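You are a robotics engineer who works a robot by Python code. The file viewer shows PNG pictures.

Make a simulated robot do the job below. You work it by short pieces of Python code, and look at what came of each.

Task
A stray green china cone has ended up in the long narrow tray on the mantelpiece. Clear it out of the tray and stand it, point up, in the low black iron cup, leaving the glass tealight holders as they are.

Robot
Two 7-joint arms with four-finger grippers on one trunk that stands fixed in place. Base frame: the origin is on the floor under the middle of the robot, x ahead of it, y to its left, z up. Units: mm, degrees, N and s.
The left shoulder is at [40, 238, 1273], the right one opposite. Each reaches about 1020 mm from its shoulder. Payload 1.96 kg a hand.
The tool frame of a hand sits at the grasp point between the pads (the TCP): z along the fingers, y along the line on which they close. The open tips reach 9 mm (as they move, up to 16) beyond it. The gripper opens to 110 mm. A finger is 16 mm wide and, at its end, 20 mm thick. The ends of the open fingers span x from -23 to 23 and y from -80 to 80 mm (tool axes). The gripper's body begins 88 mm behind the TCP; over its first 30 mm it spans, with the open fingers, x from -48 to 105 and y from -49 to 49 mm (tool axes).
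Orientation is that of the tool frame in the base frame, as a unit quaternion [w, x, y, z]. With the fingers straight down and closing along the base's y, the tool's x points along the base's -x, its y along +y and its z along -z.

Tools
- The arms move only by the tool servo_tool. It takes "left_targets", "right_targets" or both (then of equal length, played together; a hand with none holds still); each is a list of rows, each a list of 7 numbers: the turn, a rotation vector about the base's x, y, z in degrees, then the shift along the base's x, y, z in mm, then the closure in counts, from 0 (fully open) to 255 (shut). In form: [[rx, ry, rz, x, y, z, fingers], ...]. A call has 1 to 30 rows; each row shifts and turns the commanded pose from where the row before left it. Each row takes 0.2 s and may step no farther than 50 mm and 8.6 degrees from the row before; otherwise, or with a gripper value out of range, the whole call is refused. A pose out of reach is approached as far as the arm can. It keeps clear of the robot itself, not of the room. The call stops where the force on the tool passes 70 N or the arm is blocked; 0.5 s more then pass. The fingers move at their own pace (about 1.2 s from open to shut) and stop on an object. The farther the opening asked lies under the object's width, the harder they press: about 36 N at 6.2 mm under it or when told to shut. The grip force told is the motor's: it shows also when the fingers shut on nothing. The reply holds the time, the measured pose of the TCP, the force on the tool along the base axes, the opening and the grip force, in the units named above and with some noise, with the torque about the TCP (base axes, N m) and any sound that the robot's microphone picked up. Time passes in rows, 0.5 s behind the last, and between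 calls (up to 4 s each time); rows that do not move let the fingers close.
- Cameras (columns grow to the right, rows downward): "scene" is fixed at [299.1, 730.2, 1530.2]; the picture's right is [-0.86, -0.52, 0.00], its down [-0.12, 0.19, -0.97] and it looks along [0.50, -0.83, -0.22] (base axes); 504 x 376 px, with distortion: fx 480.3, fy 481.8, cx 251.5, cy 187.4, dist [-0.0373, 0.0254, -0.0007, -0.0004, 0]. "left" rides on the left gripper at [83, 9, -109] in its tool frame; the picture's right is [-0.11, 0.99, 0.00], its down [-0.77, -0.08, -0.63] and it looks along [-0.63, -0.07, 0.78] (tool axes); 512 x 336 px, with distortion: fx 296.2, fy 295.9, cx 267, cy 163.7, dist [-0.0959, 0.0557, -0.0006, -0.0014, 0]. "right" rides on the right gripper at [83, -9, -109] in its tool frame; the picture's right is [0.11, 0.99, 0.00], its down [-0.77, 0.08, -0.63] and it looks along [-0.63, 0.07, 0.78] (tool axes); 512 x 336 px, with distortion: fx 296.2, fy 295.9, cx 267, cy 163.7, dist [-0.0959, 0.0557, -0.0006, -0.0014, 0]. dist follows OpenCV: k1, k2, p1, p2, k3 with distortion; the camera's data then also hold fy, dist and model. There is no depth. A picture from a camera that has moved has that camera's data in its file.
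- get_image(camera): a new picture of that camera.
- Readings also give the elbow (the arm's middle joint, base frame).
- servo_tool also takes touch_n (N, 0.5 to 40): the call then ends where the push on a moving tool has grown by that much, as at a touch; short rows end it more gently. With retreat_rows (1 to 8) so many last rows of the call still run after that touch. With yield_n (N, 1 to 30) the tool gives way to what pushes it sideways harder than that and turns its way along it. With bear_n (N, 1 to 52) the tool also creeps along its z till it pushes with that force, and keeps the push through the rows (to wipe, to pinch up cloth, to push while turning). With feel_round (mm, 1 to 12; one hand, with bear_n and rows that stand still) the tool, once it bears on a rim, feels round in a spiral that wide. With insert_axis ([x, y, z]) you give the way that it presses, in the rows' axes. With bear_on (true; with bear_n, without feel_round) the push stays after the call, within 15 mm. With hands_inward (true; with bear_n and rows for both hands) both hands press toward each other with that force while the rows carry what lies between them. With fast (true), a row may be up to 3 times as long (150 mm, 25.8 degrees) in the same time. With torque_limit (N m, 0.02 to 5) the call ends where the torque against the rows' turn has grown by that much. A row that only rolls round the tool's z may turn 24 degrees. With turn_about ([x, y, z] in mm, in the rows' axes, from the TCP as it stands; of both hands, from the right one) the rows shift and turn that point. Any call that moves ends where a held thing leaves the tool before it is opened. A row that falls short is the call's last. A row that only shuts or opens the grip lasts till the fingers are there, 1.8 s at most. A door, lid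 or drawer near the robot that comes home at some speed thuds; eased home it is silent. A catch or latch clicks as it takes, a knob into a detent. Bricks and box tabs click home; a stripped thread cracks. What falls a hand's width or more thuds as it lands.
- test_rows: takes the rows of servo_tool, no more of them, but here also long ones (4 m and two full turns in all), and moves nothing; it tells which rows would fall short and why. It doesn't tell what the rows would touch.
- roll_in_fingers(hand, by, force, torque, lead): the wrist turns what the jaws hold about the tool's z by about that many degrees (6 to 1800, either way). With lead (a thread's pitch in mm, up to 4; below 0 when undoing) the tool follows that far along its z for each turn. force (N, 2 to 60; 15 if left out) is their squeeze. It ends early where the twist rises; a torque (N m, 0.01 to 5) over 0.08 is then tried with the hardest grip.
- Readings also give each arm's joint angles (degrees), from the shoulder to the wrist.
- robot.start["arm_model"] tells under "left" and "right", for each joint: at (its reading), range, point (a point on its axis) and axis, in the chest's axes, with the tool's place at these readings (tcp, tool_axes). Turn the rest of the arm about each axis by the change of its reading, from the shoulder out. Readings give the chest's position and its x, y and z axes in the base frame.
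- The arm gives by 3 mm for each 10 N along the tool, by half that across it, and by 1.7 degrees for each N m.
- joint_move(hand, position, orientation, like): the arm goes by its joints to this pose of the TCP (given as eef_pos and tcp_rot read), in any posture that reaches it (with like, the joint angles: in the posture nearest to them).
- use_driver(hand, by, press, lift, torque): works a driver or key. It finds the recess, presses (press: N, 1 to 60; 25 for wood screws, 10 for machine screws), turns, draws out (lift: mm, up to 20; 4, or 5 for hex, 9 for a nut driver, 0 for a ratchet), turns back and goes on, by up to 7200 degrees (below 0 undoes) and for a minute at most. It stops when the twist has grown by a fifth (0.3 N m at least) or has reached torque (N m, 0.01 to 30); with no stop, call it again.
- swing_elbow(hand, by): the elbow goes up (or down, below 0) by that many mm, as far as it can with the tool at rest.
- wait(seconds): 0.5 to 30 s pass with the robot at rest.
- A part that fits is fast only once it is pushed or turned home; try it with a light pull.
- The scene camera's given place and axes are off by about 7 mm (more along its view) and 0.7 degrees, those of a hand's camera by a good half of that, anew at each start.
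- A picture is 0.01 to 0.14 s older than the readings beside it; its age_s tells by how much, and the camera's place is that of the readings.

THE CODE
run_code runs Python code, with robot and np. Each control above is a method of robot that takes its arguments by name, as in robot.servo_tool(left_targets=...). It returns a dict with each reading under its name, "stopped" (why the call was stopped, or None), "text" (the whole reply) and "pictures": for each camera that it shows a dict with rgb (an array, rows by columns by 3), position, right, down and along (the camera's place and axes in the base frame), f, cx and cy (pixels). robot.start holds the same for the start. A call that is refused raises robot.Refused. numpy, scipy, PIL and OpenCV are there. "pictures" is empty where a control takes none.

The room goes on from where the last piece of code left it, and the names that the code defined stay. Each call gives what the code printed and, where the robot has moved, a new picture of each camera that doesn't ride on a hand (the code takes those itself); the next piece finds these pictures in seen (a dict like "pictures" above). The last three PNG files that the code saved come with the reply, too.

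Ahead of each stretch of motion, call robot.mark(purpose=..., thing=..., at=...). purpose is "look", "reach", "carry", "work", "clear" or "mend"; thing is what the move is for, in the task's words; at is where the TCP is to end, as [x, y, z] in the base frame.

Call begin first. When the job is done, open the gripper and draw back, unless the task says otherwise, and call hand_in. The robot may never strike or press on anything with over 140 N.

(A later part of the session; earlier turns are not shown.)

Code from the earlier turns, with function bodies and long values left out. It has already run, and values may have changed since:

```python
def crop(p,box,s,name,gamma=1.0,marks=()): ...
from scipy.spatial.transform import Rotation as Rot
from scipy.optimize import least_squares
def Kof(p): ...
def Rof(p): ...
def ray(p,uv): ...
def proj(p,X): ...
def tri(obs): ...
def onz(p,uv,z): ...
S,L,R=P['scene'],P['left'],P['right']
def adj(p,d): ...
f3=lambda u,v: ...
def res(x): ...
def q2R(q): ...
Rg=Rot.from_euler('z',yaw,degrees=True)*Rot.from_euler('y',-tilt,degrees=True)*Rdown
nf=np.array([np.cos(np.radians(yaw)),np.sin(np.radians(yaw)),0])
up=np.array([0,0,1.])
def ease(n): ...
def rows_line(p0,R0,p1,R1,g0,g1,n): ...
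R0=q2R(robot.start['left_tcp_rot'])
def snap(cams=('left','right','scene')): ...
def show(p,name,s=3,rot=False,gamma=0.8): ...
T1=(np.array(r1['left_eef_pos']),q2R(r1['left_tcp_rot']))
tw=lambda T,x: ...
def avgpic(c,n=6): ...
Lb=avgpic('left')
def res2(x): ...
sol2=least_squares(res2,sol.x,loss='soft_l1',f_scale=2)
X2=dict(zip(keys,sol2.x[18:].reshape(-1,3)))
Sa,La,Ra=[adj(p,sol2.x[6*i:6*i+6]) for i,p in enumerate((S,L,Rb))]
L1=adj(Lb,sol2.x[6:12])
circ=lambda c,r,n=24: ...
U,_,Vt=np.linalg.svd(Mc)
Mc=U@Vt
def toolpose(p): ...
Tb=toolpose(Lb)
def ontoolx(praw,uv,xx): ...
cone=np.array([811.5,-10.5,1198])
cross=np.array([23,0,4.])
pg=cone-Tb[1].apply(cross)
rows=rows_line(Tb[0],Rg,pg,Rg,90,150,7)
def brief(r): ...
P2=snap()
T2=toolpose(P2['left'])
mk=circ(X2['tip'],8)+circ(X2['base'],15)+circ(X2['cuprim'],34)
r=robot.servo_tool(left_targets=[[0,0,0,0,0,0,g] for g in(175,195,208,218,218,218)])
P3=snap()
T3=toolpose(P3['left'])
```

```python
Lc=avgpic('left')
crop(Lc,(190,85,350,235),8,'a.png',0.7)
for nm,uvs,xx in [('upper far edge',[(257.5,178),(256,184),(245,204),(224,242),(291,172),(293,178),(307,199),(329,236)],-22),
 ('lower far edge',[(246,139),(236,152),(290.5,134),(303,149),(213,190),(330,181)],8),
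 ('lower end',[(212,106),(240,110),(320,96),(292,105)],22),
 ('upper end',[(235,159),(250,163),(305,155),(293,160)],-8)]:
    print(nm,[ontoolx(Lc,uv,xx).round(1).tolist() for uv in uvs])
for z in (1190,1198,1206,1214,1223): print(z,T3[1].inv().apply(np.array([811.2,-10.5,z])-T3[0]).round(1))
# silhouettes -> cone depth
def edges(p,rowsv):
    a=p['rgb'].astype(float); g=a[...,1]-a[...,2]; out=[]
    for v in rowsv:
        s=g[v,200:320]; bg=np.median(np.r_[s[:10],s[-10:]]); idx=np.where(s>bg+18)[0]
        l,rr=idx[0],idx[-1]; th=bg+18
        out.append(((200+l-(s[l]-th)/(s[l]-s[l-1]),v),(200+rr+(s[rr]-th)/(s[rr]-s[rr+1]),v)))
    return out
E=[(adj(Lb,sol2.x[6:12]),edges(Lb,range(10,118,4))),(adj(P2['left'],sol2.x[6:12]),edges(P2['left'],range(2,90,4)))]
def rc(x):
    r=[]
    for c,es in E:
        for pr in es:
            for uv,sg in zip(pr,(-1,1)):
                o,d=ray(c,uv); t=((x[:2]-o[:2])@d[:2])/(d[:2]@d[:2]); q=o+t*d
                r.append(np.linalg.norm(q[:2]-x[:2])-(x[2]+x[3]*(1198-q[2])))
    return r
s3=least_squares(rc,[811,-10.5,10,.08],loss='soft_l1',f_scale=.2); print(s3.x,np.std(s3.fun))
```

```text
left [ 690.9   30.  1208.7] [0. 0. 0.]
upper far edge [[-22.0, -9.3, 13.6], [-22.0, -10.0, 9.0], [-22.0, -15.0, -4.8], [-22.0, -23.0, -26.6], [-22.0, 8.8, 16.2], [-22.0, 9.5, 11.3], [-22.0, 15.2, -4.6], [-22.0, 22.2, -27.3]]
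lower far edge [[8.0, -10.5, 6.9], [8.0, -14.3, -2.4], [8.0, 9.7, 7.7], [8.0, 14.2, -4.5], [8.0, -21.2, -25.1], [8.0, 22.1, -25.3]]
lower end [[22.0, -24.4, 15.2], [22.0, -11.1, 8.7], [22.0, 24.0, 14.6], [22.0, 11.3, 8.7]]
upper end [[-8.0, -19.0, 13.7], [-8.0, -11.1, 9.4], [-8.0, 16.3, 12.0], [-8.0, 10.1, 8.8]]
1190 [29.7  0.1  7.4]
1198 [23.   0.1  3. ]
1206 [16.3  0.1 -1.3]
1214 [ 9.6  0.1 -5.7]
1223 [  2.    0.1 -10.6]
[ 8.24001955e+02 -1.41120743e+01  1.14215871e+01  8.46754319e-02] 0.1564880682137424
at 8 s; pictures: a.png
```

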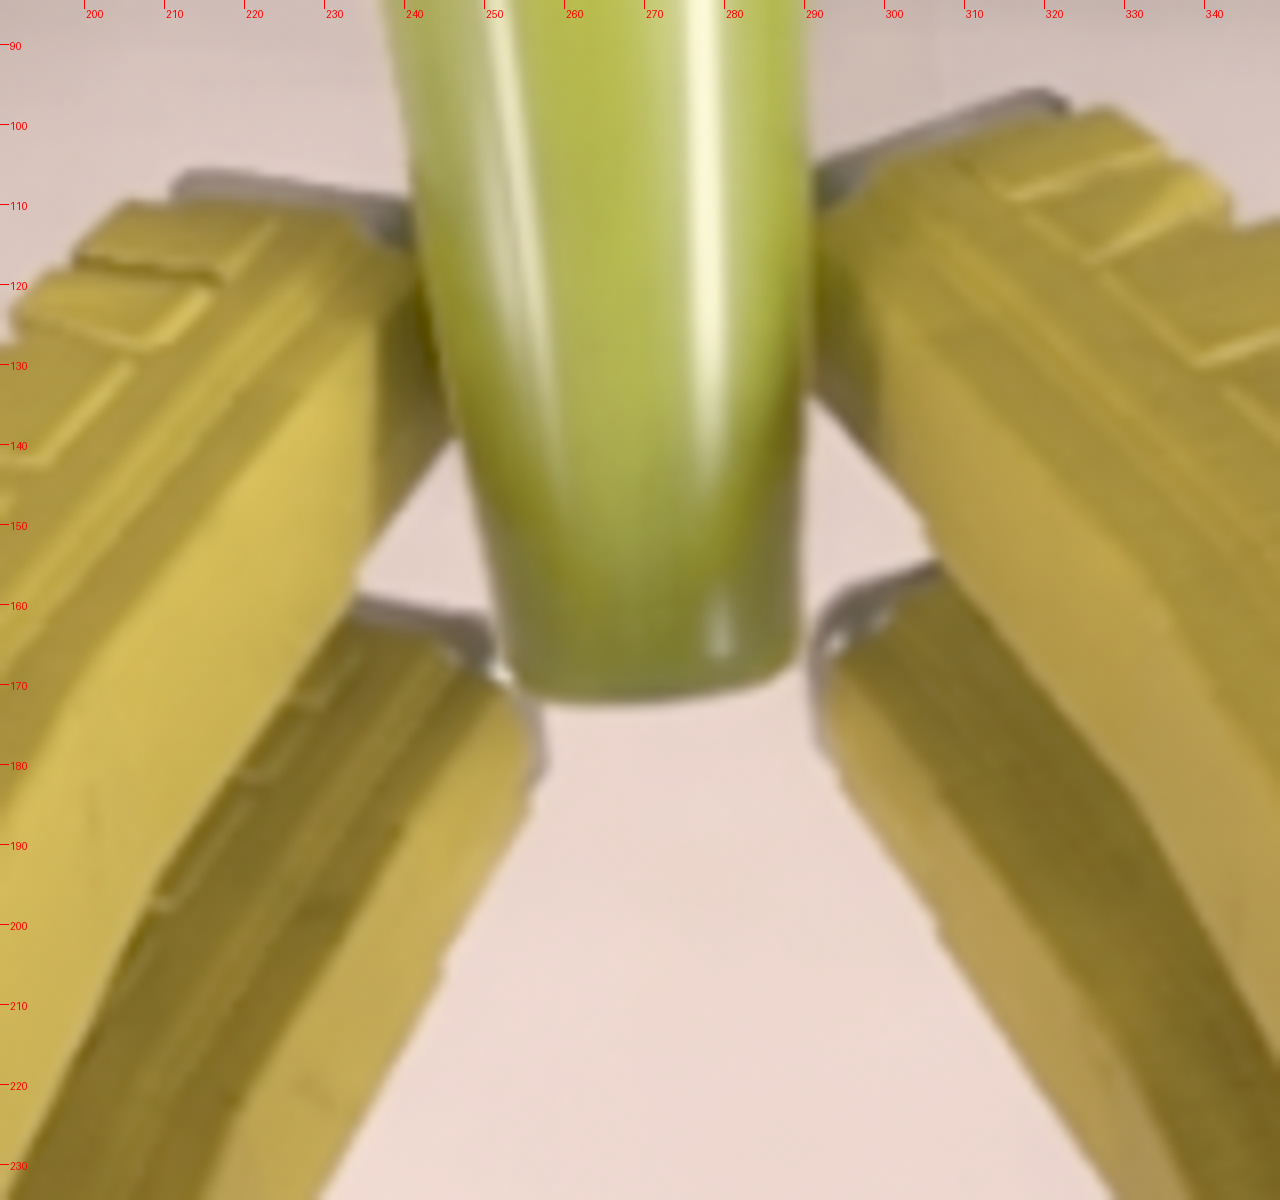

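```python
def edges2(p,c,rowsv):
    a=p['rgb'].astype(float); lum=a@[.299,.587,.114]; ch=a[...,1]-a[...,2]; out=[]
    for (l,v),(rr,_) in edges(p,rowsv):
        pr=[]
        for e,sg in((l,1),(rr,-1)):
            i=int(round(e+sg*0.7)); s=a[v,i-4:i+5,2]; lo,hi=s[0],s[-1]; fr=(s-lo)/(hi-lo)
            k=np.argmax(fr>0.5); pr.append((i-4+k-1+(0.5-fr[k-1])/(fr[k]-fr[k-1]),v))
        out.append(pr)
    return out
E=[(adj(Lb,sol2.x[6:12]),edges2(Lb,None,range(10,118,3))),(adj(P2['left'],sol2.x[6:12]),edges2(P2['left'],None,range(2,90,3)))]
s3=least_squares(rc,[811,-10.5,10,.08],loss='soft_l1',f_scale=.2); print(s3.x,np.std(s3.fun))
print(np.mean(np.array(edges2(Lc,None,range(2,90,3)))-np.array(E[1][1]),0))
c2=adj(P2['left'],sol2.x[6:12])
print('tray corner',tri([(L1,(345.7,36)),(c2,f3(1141,72))]),proj(c2,X2['trayBLtop']),f3(1141,72))
print('top front edge',tri([(L1,(271,126.3)),(c2,(271,172))]))
tp=lambda T,ys,z:[tw(T,[x,y,z]) for x in(23,7,-7,-23) for y in ys]
crop(P2['scene'],(195,215,275,295),12,'a.png',0.7,proj(Sa,tp(T2,(42,-23),13)+mk))
crop(P2['right'],(240,235,320,315),12,'b.png',0.7,proj(Ra,tp(T2,(-42,),13)+mk))
crop(P3['scene'],(195,215,275,295),12,'c.png',0.7,proj(Sa,tp(T3,(27,),14)+tp(T3,(-9,),9)+mk))
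```

```text
[ 8.18583573e+02 -1.24741518e+01  1.03609829e+01  8.07217275e-02] 0.188019458109361
[[0.2663128  0.        ]
 [0.23835946 0.        ]]
tray corner (array([ 886.18940096,   41.65215501, 1149.15433713]), [array([-0.3, -1.2]), array([0.3, 1.7])]) [[382.59715355  26.74412449]] (380.0, 23.666666666666668)
top front edge (array([ 820.16210936,  -13.52955649, 1224.28102349]), [array([ 0.3, -0. ]), array([-0.5,  0. ])])
at 8 s; pictures: a.png, b.png, c.png
```

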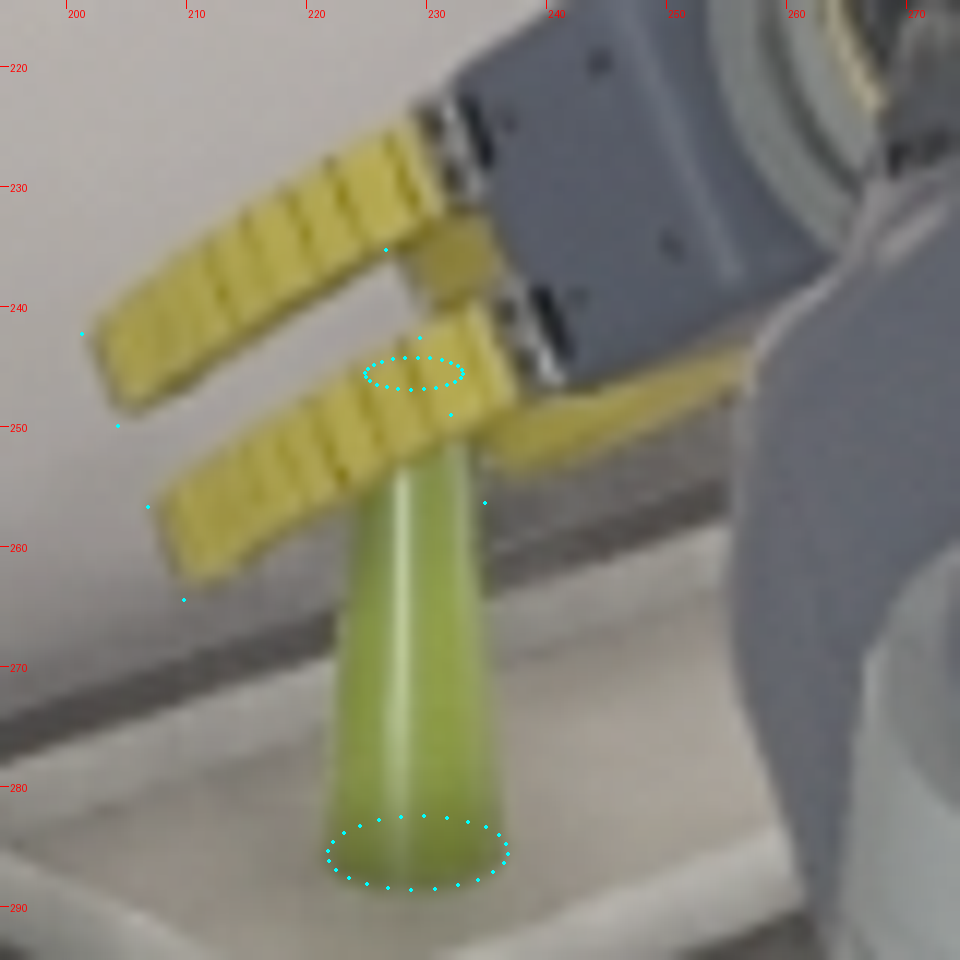

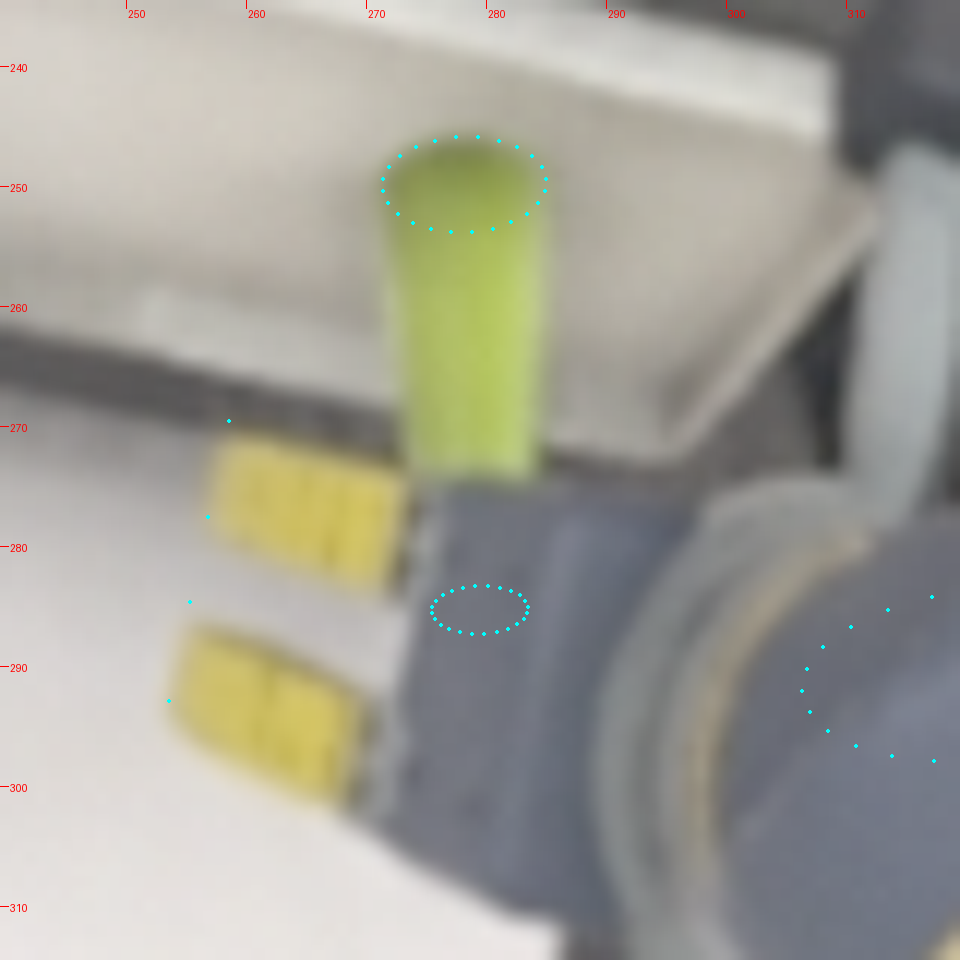

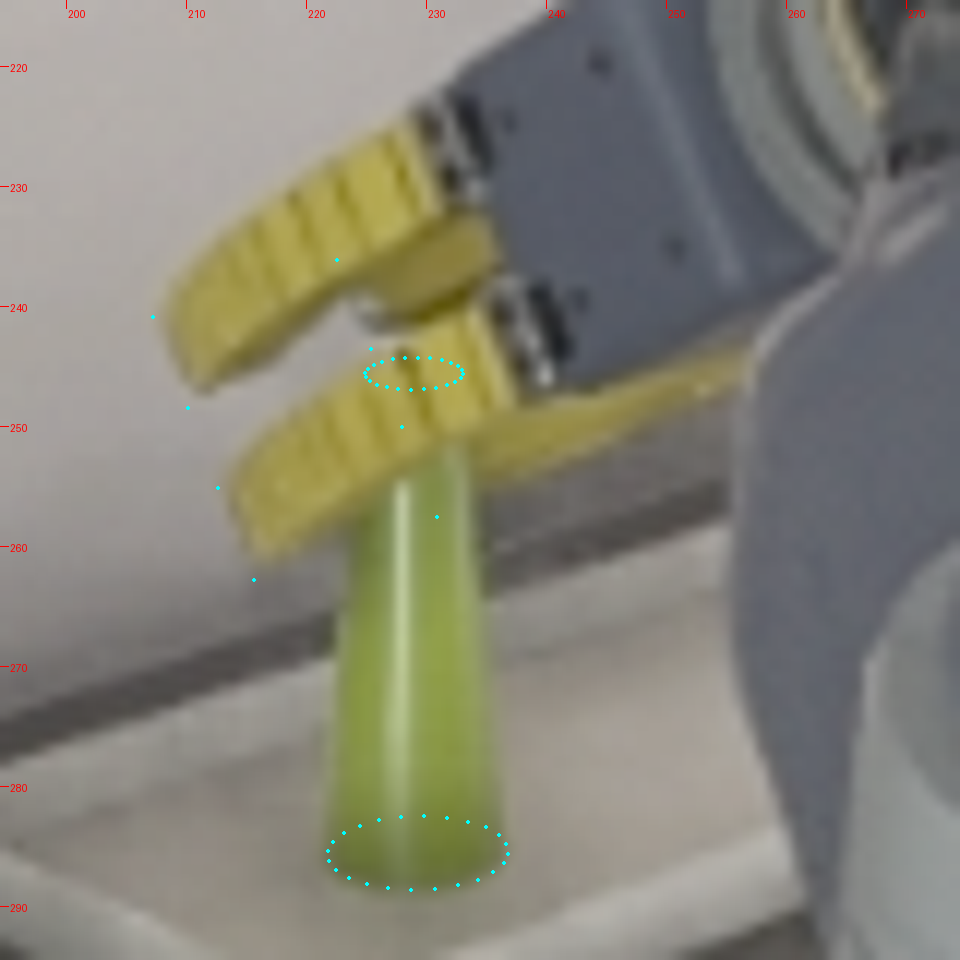

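```python
d=-6*nf
robot.mark(purpose='reach',thing='green china cone',at=(pg+d).round(0).tolist())
h=(d/2).tolist()
r=robot.servo_tool(left_targets=[[0,0,0,0,0,0,202],[0,0,0,*h,202],[0,0,0,*h,202],[0,0,0,0,0,0,212],[0,0,0,0,0,0,225],[0,0,0,0,0,0,225],[0,0,0,0,0,0,225]])
brief(r)
P4=snap(); T4=toolpose(P4['left']); print(T4[0])
crop(P4['left'],(100,0,512,260),4,'a.png',0.8,proj(adj(P4['left'],sol2.x[6:12]),mk))
crop(P4['scene'],(130,200,300,320),8,'b.png',0.7,proj(Sa,mk))
crop(P4['right'],(220,225,360,325),9,'c.png',0.7,proj(Ra,mk))
```

```text
None
clock: 10.9
left_eef_pos: [814.8, -10.9, 1220.4]
left_tcp_rot: [0.474, 0.112, 0.871, -0.06]
left_contact_force: [0.6, 0.0, 0.5]
left_mean force: [0.12, -0.14, 0.91]
left_wrist_torque: [-0.01, -0.02, 0.02]
left_gripper_width: 18.4
left_finger_force: 22.7
left_joint angles: [96.7, 17.7, -89.7, 85.0, -153.7, 72.3, -135.0]
left_elbow: [469.2, 343.2, 1321.2]
left joints allow a turn about the tool's z of: [90.0, -320.0]
[ 815.34395104  -10.14239324 1222.42647501]
at 11 s; pictures: scene, a.png, b.png, c.png
```

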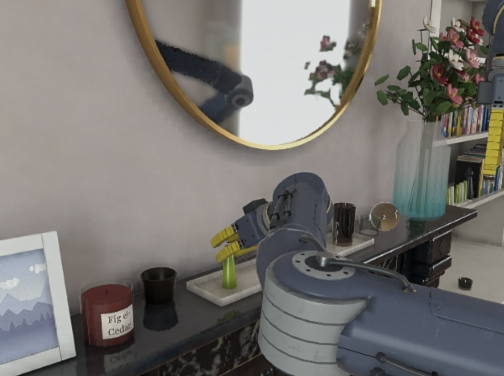

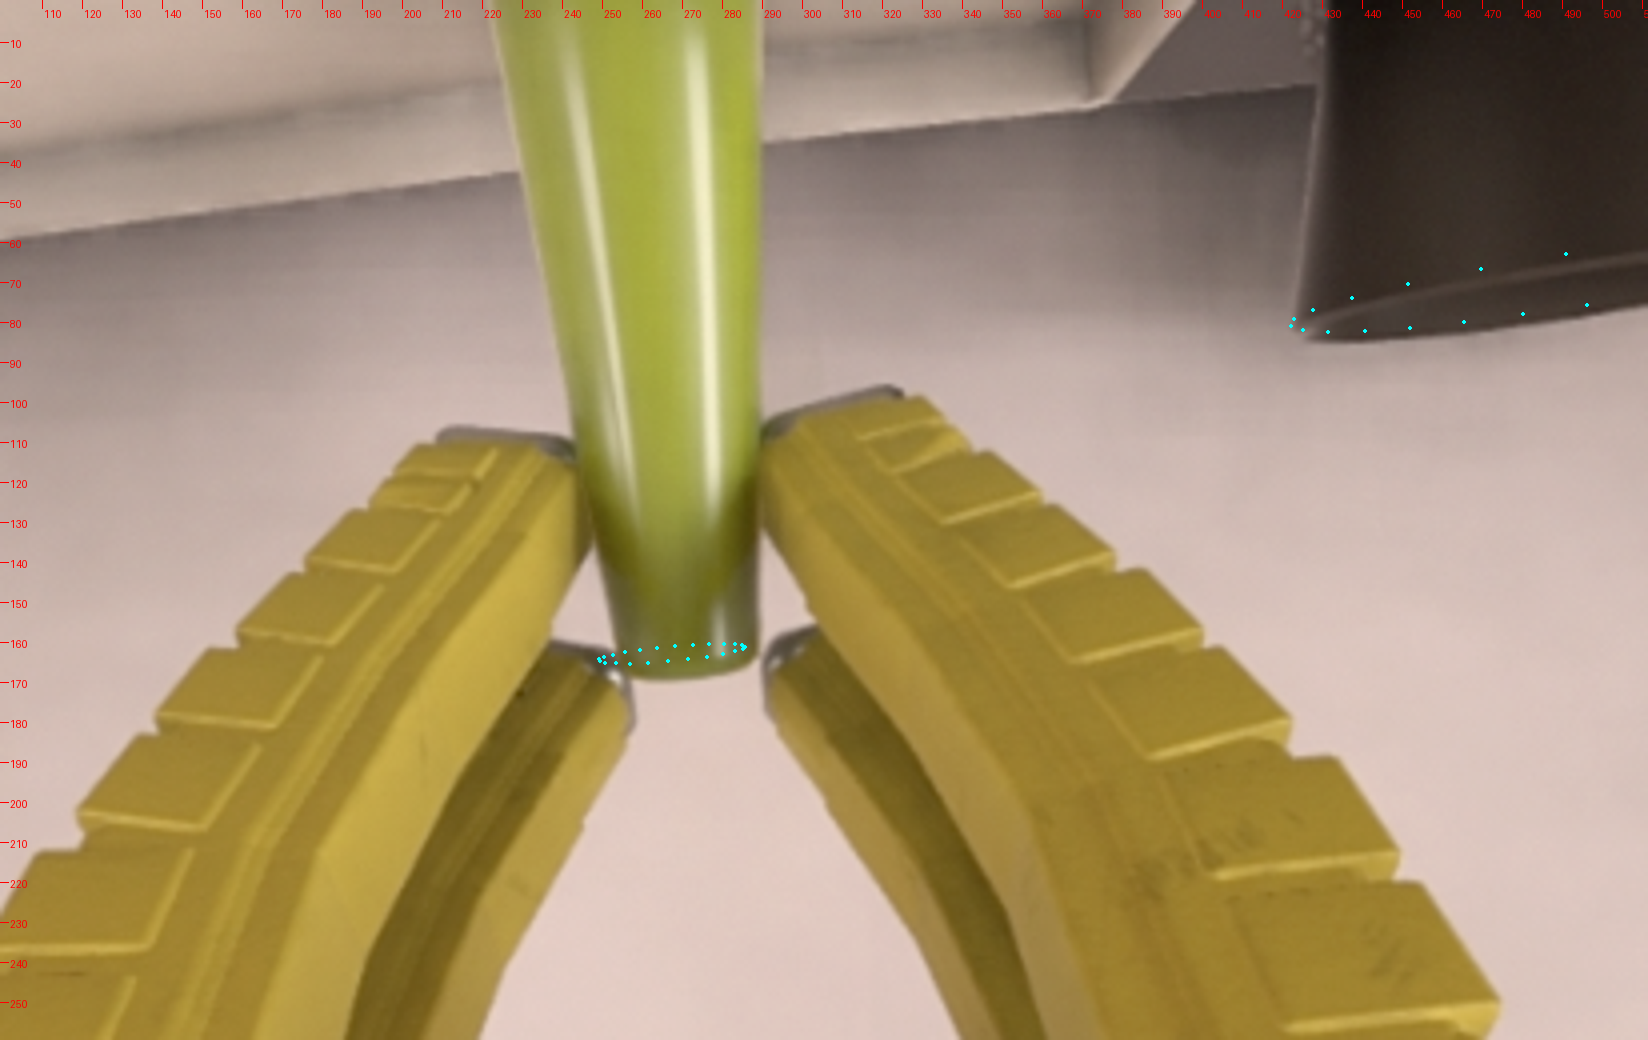

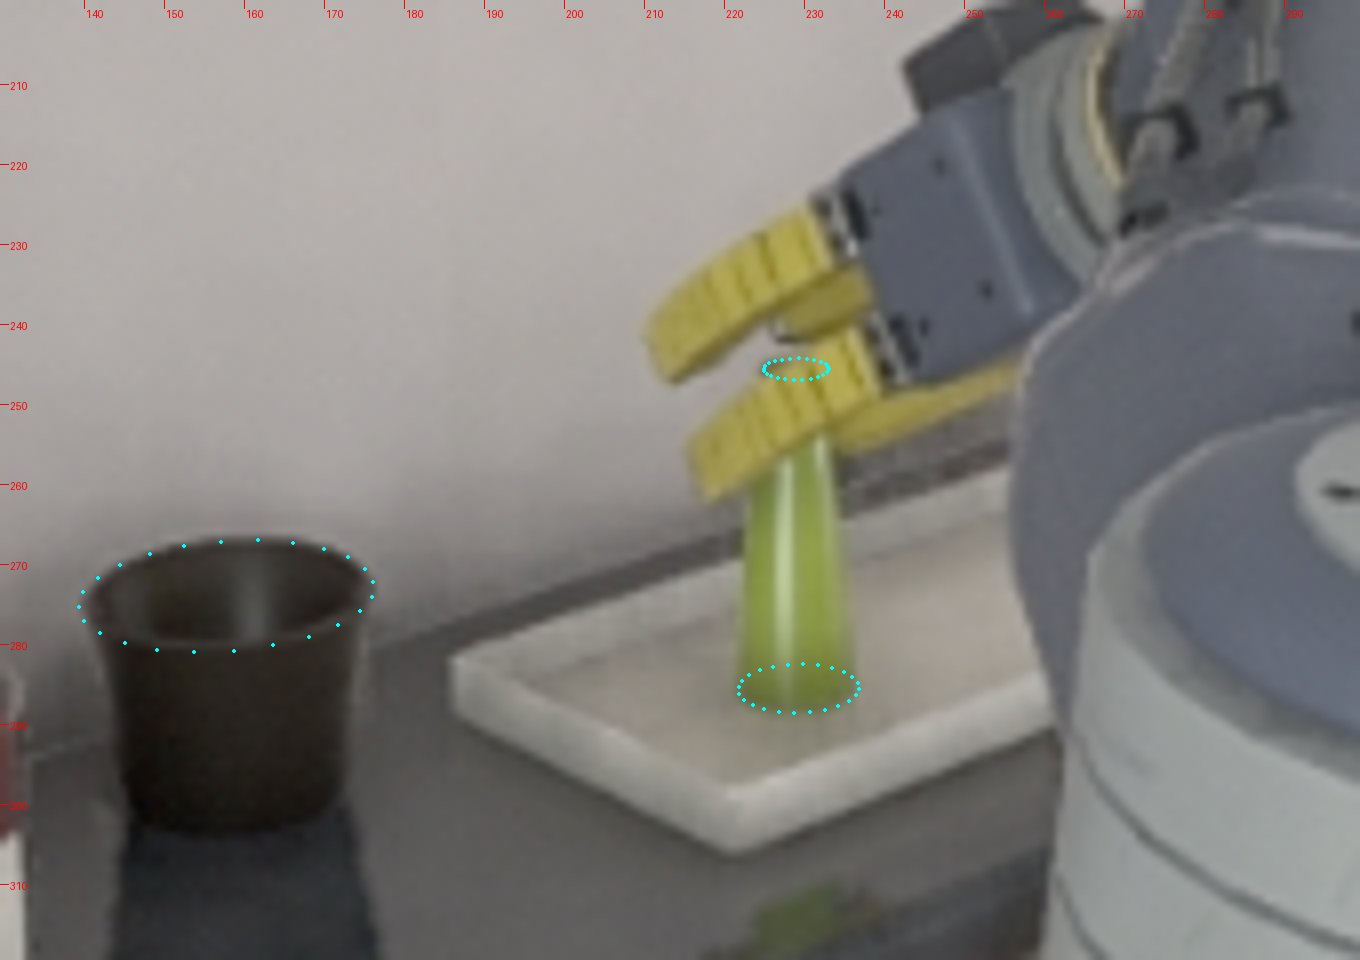

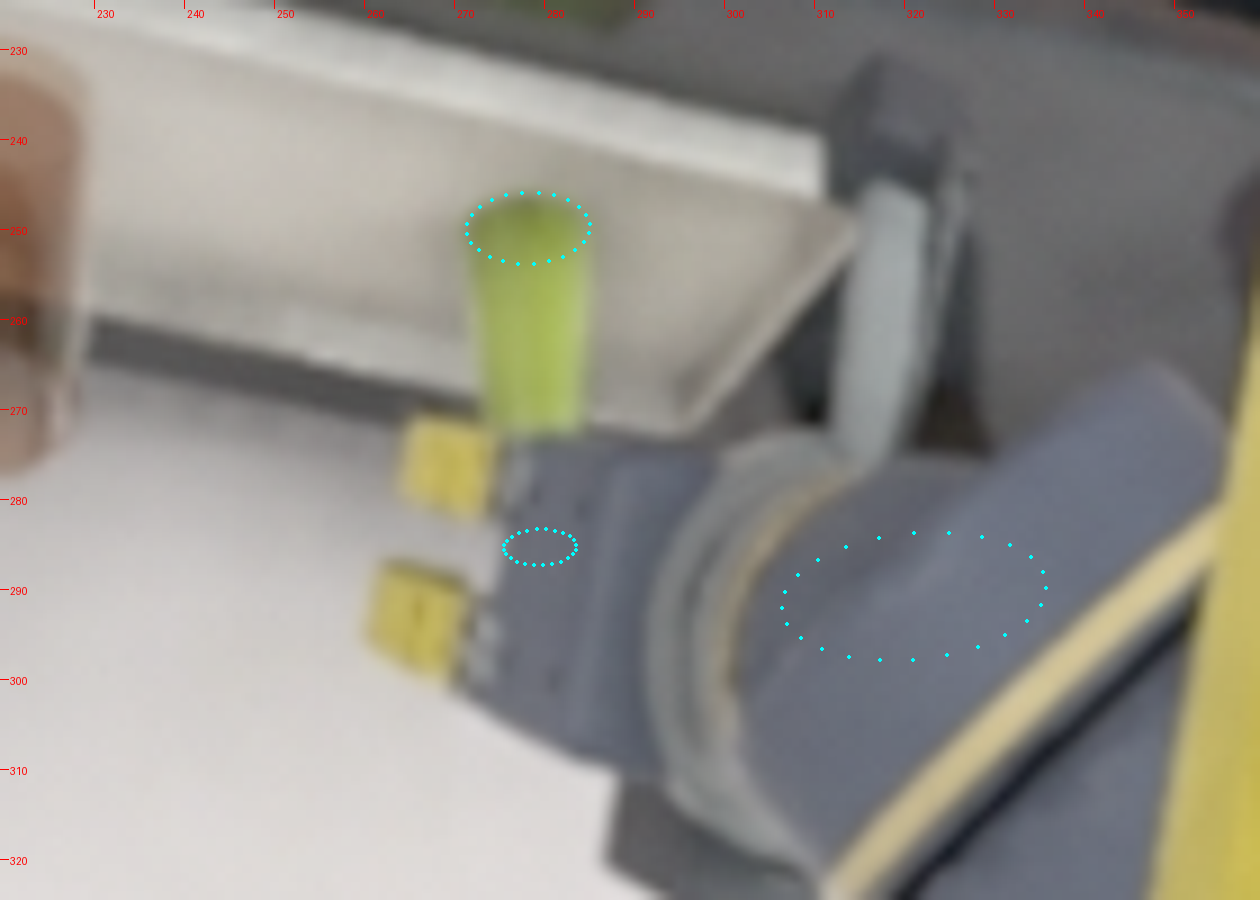

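```python
D=X2['cuprim']-X2['tip']; D[2]=0; print(D)
pgr=pg+d
robot.mark(purpose='carry',thing='green china cone',at=(pgr+D).round(0).tolist())
def bez(ctrl,n):
    from math import comb
    s=ease(n);k=len(ctrl)-1
    return sum(comb(k,i)*((1-s)**(k-i)*s**i)[:,None]*np.array(c,float) for i,c in enumerate(ctrl))
path=bez([0*up,65*up,0.35*D+78*up,D+60*up],12); print(path.round(0))
r=robot.servo_tool(left_targets=[[0,0,0,*x.tolist(),225] for x in np.diff(path,axis=0)])
brief(r)
P5=snap(); T5=toolpose(P5['left']); print(T5[0])
off=D+60*up
mk5=circ(X2['tip']+off,8)+circ(X2['base']+off,15)+circ(X2['cuprim'],34)
crop(P5['left'],(0,0,512,336),3,'a.png',0.8,proj(adj(P5['left'],sol2.x[6:12]),mk5))
crop(P5['scene'],(100,190,270,320),8,'b.png',0.7,proj(Sa,mk5))
crop(P5['right'],(250,236,390,336),9,'c.png',0.7,proj(Ra,mk5))
```

```text
[ 84.17373575 113.33377027   0.        ]
[[  0.   0.   0.]
 [  0.   0.   3.]
 [  0.   1.  12.]
 [  2.   3.  25.]
 [  5.   7.  39.]
 [ 12.  16.  52.]
 [ 22.  29.  61.]
 [ 34.  46.  66.]
 [ 48.  65.  67.]
 [ 62.  83.  66.]
 [ 74.  99.  63.]
 [ 81. 110.  61.]
 [ 84. 113.  60.]]
None
clock: 13.8
left_eef_pos: [899.6, 100.8, 1279.8]
left_tcp_rot: [0.474, 0.111, 0.871, -0.06]
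left_contact_force: [0.2, 1.0, 0.6]
left_wrist_torque: [-0.02, -0.01, 0.02]
left_gripper_width: 18.4
left_finger_force: 22.1
left_joint angles: [100.2, 21.8, -88.4, 67.4, -133.8, 60.0, -154.4]
left_elbow: [456.6, 373.3, 1346.4]
left joints allow a turn about the tool's z of: [30.0, -350.0]
[ 898.9329436   101.34881076 1279.00578286]
at 14 s; pictures: scene, a.png, b.png, c.png
```

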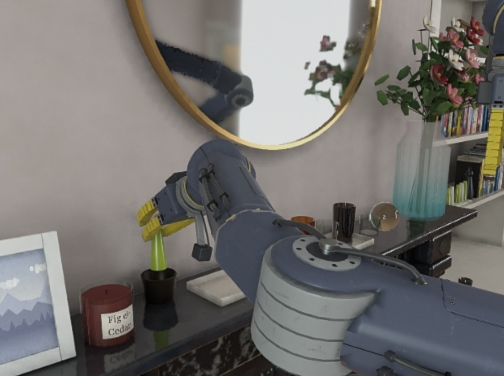

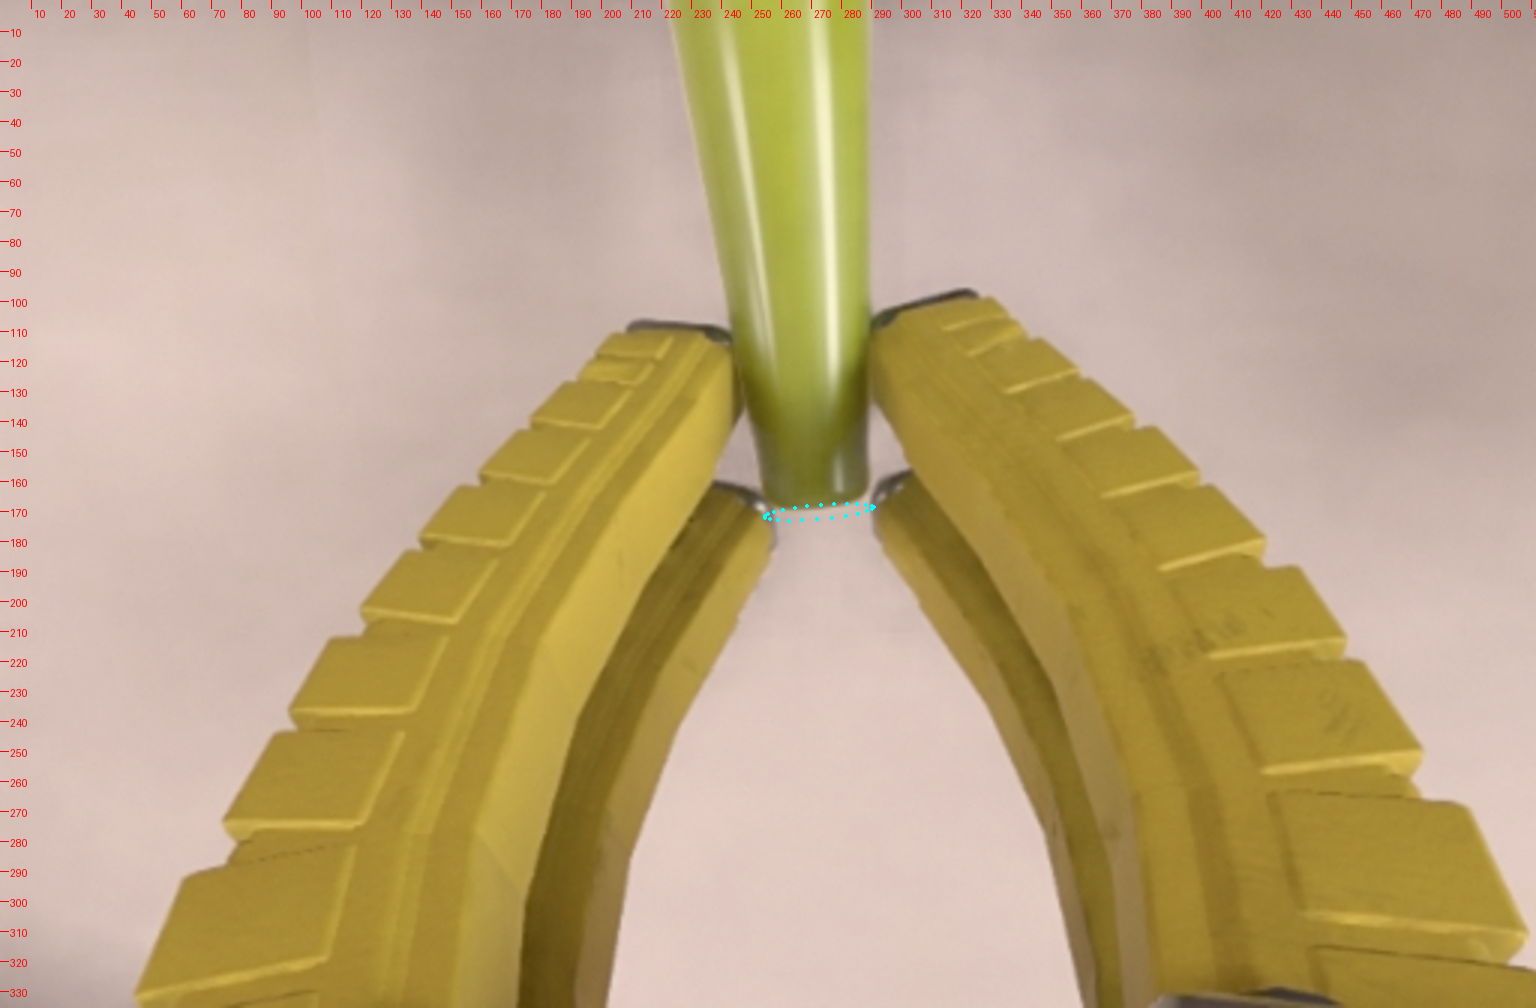

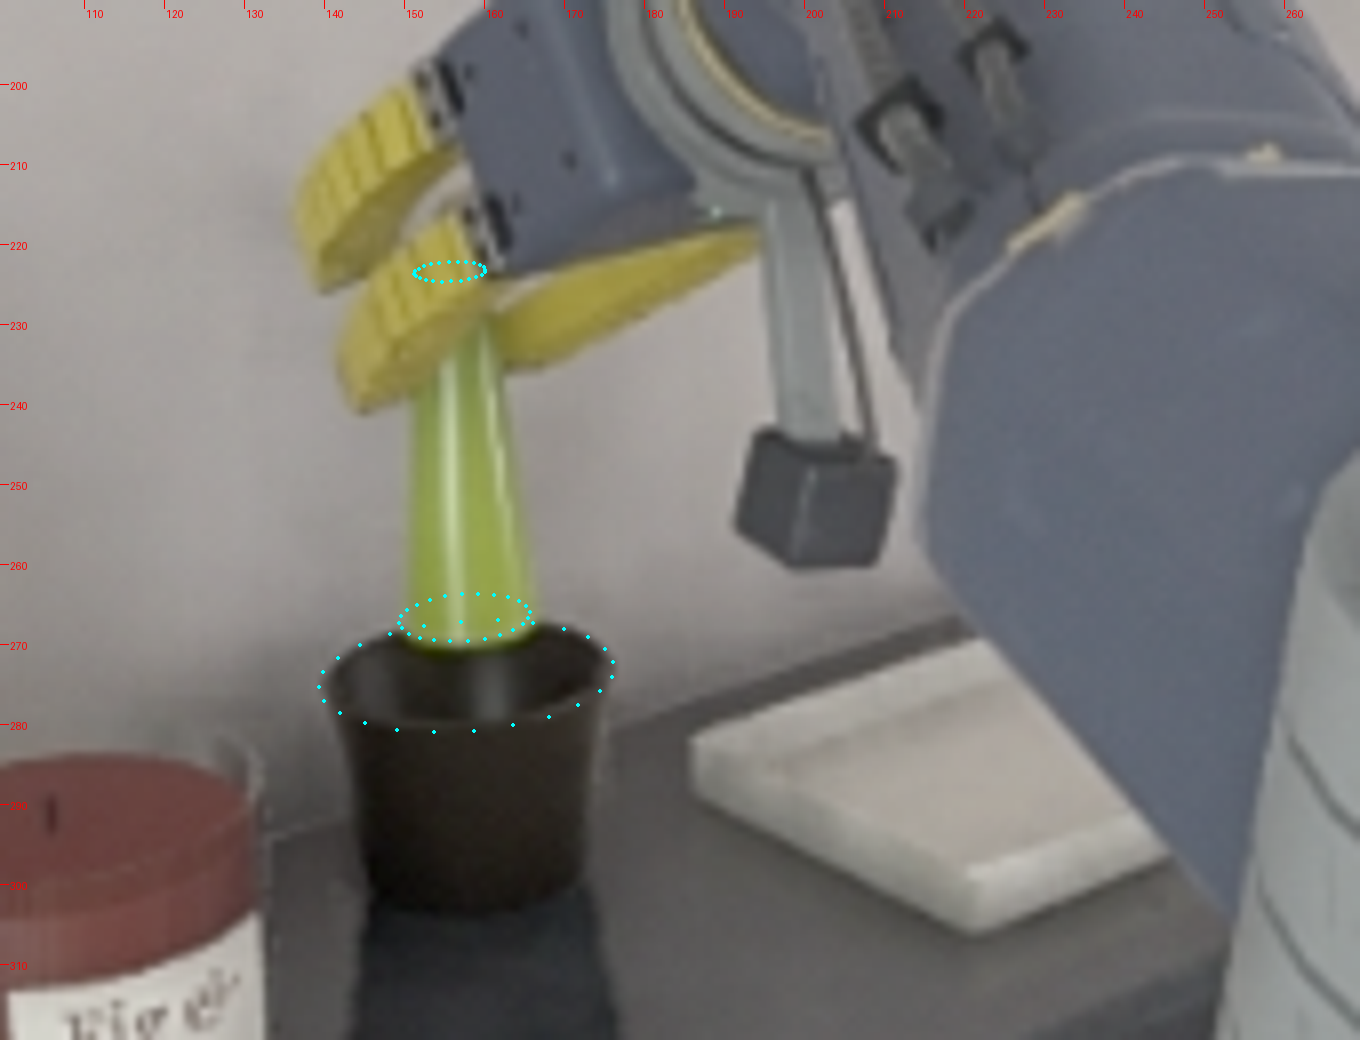

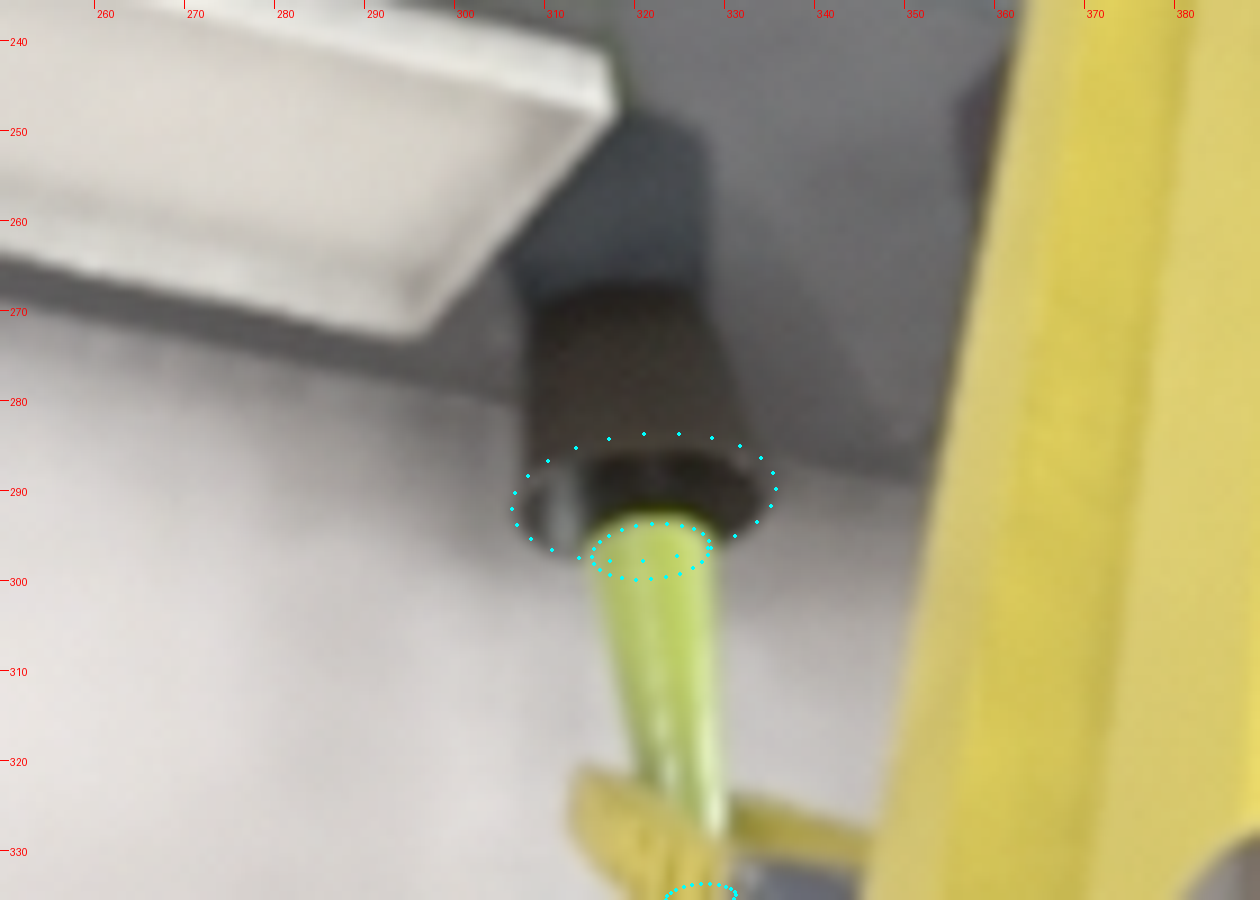

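```python
dz=[4.9]*10+[3,2]+[1.2]*9
rows=[[0,0,0,*((nf*0.12 if i<10 else 0*nf)-up*z).tolist(),225] for i,z in enumerate(dz)]
r=robot.servo_tool(left_targets=rows,touch_n=2.0)
brief(r)
P6=snap(); T6=toolpose(P6['left']); print(T6[0])
mk6=circ(X2['tip']+D,8)+circ(X2['cuprim'],34)
crop(P6['left'],(0,0,512,336),3,'a.png',0.8,proj(adj(P6['left'],sol2.x[6:12]),mk6))
crop(P6['scene'],(100,190,270,320),8,'b.png',0.7)
crop(P6['right'],(250,236,390,336),9,'c.png',0.7)
```

```text
stopped in row 19 (left hand): the force on the tool changed by as much as was asked; the commanded pose now lies on the row's line, as far along as the tool got
clock: 18.1
left_eef_pos: [901.5, 101.8, 1221.8]
left_tcp_rot: [0.474, 0.112, 0.871, -0.06]
left_contact_force: [0.4, -0.4, 0.4]
left_wrist_torque: [-0.01, -0.03, -0.01]
left_gripper_width: 18.4
left_finger_force: 22.9
left_joint angles: [95.8, 22.7, -89.5, 69.6, -138.2, 56.5, -149.2]
left_elbow: [460.9, 377.2, 1313.6]
left joints allow a turn about the tool's z of: [60.0, -340.0]
stopped in row 19 (left hand): the force on the tool changed by as much as was asked; the commanded pose now lies on the row's line, as far along as the tool got
[ 899.70673499  101.70075992 1221.04346018]
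at 18 s; pictures: scene, a.png, b.png, c.png
```

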